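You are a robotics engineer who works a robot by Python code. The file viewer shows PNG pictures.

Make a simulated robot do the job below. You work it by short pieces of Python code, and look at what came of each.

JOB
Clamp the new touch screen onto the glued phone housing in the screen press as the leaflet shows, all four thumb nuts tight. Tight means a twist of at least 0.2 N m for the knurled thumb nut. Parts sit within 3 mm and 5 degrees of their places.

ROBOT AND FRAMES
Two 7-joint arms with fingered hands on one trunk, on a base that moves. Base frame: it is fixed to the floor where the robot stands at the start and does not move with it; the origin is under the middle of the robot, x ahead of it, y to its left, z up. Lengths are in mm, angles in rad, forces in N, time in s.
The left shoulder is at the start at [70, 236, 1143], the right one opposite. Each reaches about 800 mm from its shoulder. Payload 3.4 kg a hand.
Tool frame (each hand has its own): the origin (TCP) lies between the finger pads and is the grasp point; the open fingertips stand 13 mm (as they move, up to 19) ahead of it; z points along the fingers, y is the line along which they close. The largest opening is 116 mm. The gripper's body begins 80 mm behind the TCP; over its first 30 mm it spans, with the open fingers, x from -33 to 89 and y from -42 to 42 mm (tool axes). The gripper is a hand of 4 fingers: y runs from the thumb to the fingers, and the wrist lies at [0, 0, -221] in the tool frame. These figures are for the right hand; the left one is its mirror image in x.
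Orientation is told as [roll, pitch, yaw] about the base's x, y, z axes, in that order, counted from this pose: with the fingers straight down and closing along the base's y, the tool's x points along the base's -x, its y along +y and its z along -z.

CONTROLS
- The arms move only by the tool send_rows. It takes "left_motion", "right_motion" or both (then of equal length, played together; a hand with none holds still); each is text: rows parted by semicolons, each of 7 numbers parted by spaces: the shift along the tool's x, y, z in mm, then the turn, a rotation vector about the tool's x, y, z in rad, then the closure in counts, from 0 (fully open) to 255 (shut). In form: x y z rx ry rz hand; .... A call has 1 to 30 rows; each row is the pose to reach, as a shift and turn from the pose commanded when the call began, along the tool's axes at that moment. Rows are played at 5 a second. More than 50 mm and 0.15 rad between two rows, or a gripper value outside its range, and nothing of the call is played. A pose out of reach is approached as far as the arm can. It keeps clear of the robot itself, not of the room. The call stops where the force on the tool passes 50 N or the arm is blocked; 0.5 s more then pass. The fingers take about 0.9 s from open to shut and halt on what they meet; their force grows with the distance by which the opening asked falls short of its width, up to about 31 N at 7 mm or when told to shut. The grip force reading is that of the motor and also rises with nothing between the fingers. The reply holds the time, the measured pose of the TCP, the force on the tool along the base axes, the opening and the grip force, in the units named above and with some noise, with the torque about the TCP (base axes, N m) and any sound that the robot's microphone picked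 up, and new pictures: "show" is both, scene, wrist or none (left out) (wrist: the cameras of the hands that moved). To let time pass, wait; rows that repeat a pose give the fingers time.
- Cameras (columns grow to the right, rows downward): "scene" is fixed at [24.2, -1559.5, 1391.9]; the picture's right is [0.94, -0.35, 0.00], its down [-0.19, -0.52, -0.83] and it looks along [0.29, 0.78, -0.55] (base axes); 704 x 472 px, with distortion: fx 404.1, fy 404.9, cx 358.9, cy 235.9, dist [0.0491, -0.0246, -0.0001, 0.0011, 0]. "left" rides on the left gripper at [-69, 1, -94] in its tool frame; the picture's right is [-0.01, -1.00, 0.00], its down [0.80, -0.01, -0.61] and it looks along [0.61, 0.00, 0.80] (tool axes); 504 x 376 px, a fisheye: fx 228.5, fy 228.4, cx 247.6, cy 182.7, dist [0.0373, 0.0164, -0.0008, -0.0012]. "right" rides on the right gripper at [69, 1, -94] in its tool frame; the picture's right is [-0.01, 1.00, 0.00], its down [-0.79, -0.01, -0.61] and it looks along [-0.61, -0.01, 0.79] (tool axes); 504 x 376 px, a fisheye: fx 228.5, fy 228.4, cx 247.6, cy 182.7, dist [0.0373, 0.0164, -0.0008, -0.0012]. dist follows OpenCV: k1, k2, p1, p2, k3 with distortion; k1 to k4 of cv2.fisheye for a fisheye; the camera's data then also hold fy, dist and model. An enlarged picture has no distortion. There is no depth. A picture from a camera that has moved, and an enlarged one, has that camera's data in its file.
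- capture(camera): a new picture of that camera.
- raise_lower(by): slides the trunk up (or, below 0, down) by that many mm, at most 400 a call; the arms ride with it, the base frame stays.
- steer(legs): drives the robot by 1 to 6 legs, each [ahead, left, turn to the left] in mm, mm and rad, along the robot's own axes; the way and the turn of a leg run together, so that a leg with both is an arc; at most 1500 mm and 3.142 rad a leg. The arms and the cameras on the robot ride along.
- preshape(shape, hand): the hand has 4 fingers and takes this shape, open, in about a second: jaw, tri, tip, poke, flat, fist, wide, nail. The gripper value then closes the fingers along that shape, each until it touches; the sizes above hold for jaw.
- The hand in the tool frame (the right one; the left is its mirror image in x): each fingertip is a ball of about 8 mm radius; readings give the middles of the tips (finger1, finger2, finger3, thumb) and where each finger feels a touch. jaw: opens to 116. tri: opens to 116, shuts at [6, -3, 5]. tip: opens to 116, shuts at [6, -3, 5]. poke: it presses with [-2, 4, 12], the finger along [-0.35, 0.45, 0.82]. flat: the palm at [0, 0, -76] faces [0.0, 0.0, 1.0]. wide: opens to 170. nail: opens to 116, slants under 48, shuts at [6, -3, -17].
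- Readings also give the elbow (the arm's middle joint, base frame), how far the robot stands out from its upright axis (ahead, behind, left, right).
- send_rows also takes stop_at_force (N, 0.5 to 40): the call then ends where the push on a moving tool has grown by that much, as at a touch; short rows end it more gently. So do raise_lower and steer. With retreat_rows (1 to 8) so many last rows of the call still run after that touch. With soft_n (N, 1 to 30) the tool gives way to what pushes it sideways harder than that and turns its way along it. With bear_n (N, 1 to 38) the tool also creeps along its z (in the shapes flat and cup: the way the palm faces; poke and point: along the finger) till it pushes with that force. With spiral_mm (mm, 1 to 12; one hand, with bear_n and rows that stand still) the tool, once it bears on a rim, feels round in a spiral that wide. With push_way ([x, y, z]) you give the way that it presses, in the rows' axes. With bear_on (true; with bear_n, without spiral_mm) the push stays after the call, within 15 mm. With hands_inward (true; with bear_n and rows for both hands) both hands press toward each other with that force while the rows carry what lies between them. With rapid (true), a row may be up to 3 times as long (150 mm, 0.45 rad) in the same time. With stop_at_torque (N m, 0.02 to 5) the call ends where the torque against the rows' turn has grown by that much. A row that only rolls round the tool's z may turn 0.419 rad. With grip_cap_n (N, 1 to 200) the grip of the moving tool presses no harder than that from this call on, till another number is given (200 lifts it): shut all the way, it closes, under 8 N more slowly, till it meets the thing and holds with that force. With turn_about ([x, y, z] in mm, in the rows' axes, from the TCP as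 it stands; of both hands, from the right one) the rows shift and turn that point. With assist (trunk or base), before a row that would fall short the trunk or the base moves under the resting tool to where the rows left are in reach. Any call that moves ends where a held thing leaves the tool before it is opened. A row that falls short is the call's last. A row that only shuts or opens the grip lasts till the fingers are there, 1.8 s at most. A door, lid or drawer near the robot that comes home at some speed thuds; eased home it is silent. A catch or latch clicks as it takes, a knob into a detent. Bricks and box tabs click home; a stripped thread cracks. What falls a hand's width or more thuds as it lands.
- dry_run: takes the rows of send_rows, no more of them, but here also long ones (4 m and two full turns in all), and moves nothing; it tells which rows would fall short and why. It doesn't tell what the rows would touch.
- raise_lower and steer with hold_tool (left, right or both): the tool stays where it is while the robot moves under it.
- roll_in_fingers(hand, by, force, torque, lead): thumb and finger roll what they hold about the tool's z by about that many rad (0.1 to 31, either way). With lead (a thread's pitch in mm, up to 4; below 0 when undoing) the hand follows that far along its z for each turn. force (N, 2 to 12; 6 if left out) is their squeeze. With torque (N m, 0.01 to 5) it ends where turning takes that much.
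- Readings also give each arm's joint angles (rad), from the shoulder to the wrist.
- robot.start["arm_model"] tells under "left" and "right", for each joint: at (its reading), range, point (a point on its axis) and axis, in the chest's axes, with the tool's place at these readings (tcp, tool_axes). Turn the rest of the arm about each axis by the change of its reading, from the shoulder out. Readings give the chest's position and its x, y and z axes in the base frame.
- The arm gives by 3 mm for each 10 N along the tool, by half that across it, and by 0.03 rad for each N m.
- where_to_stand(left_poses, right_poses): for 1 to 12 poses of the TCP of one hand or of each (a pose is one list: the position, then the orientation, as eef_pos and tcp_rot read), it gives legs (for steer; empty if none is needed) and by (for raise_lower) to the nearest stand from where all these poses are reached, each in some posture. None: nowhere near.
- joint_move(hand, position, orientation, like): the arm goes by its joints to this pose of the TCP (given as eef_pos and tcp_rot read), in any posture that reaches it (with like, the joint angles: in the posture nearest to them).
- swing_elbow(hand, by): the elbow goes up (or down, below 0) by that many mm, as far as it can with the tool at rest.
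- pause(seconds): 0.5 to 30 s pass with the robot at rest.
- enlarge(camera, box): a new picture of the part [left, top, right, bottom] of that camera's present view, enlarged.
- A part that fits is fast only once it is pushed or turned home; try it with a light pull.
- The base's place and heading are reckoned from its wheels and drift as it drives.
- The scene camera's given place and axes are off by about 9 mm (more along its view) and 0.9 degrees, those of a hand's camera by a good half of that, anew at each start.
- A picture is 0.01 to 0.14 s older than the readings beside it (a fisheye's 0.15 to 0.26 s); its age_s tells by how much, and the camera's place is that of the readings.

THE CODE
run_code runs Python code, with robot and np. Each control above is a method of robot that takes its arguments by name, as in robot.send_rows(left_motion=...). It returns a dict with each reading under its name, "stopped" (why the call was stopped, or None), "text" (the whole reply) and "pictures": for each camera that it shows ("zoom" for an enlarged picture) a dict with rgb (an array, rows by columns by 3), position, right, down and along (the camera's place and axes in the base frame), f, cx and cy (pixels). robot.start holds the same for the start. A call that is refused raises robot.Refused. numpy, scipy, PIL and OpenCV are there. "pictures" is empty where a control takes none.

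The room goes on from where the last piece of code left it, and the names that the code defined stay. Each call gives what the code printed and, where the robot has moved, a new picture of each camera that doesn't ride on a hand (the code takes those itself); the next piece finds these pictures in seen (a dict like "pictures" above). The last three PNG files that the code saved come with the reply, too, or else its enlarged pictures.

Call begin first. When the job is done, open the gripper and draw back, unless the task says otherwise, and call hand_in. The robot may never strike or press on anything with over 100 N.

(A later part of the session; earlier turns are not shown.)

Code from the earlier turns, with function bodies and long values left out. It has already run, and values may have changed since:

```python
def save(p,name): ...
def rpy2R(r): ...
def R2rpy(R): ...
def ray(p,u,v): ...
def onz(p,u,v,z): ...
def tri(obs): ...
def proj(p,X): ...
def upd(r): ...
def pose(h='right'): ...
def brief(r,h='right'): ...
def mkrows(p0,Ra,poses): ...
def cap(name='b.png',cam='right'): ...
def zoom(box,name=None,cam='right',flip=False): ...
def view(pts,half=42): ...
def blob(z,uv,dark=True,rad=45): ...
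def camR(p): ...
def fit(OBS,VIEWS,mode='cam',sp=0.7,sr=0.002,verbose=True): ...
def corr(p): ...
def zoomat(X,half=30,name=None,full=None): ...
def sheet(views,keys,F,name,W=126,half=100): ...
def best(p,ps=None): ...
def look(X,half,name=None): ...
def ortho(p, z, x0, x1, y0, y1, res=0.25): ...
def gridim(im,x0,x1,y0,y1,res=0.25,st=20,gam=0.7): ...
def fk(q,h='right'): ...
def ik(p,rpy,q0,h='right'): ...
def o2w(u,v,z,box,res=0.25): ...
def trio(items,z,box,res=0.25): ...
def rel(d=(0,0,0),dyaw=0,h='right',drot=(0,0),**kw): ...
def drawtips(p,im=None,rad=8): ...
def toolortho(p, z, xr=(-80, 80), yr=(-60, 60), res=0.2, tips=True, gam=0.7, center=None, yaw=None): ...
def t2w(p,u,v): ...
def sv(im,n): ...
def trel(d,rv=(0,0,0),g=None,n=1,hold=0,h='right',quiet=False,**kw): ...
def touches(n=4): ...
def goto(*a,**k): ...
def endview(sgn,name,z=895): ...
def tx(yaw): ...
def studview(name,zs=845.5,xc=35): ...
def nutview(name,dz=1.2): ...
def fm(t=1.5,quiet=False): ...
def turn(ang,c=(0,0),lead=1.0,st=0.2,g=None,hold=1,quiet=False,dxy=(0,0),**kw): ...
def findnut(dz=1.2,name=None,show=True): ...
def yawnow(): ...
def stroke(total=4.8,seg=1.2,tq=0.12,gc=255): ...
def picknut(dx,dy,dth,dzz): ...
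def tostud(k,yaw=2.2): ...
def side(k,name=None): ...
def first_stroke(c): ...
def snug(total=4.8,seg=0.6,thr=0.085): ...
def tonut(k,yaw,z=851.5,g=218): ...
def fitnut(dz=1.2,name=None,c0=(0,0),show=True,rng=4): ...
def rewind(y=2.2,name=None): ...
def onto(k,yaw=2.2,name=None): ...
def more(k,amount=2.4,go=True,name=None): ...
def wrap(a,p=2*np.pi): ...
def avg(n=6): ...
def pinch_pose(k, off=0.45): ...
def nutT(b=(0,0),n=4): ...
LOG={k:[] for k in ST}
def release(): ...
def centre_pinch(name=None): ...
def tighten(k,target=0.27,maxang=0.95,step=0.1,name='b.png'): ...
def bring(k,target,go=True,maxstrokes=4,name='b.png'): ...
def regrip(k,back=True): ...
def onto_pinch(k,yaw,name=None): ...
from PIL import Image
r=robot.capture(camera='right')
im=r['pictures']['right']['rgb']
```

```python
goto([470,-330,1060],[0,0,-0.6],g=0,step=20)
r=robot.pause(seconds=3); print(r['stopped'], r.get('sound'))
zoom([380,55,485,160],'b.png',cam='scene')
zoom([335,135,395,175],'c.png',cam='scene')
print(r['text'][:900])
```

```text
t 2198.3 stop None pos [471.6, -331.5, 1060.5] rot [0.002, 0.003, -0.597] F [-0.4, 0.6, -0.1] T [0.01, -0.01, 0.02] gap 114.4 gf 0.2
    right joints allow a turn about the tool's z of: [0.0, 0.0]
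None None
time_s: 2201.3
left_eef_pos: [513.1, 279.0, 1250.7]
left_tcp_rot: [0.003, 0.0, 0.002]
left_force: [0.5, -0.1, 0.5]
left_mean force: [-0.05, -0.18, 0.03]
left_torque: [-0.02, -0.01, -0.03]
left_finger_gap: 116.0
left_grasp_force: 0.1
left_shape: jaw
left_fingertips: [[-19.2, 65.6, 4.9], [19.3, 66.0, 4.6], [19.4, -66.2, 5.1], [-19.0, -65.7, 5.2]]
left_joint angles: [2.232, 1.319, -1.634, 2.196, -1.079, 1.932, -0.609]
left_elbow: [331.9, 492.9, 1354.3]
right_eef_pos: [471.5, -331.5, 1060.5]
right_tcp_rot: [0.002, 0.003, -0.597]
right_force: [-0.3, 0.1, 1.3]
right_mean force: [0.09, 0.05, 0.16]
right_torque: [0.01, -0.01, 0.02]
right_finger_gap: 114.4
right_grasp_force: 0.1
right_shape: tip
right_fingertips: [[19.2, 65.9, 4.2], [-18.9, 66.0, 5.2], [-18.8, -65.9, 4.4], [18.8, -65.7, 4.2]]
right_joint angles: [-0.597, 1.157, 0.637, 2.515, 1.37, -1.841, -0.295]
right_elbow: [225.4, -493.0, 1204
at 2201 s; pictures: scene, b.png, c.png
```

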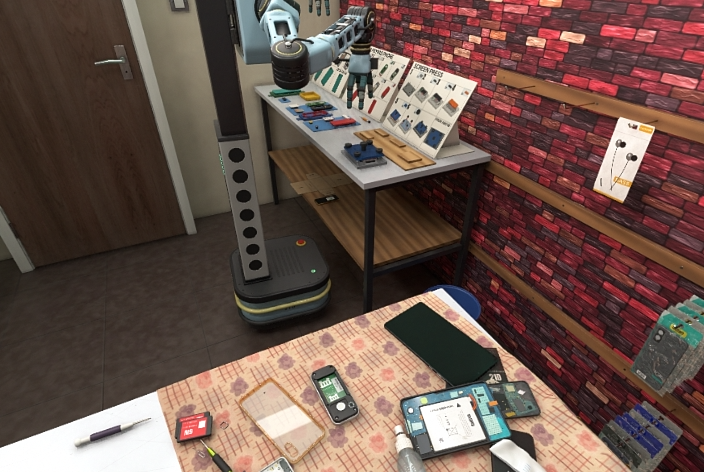

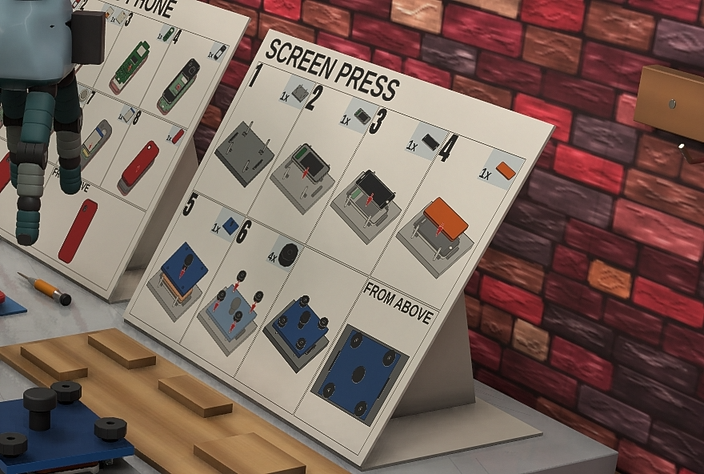

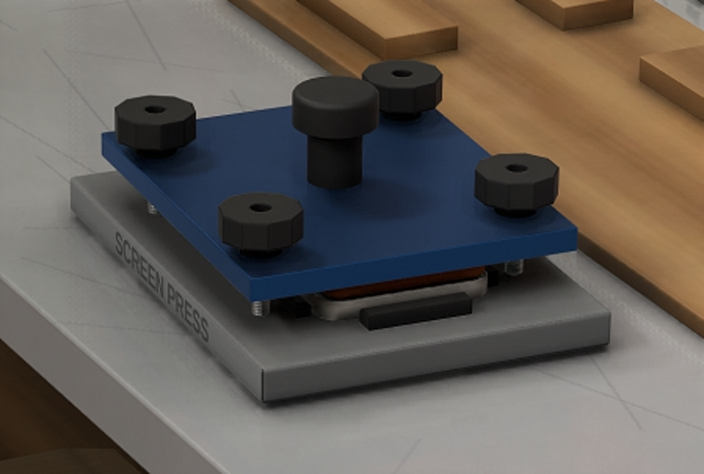

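Request:
hand_in()

```text
Handed in.
```

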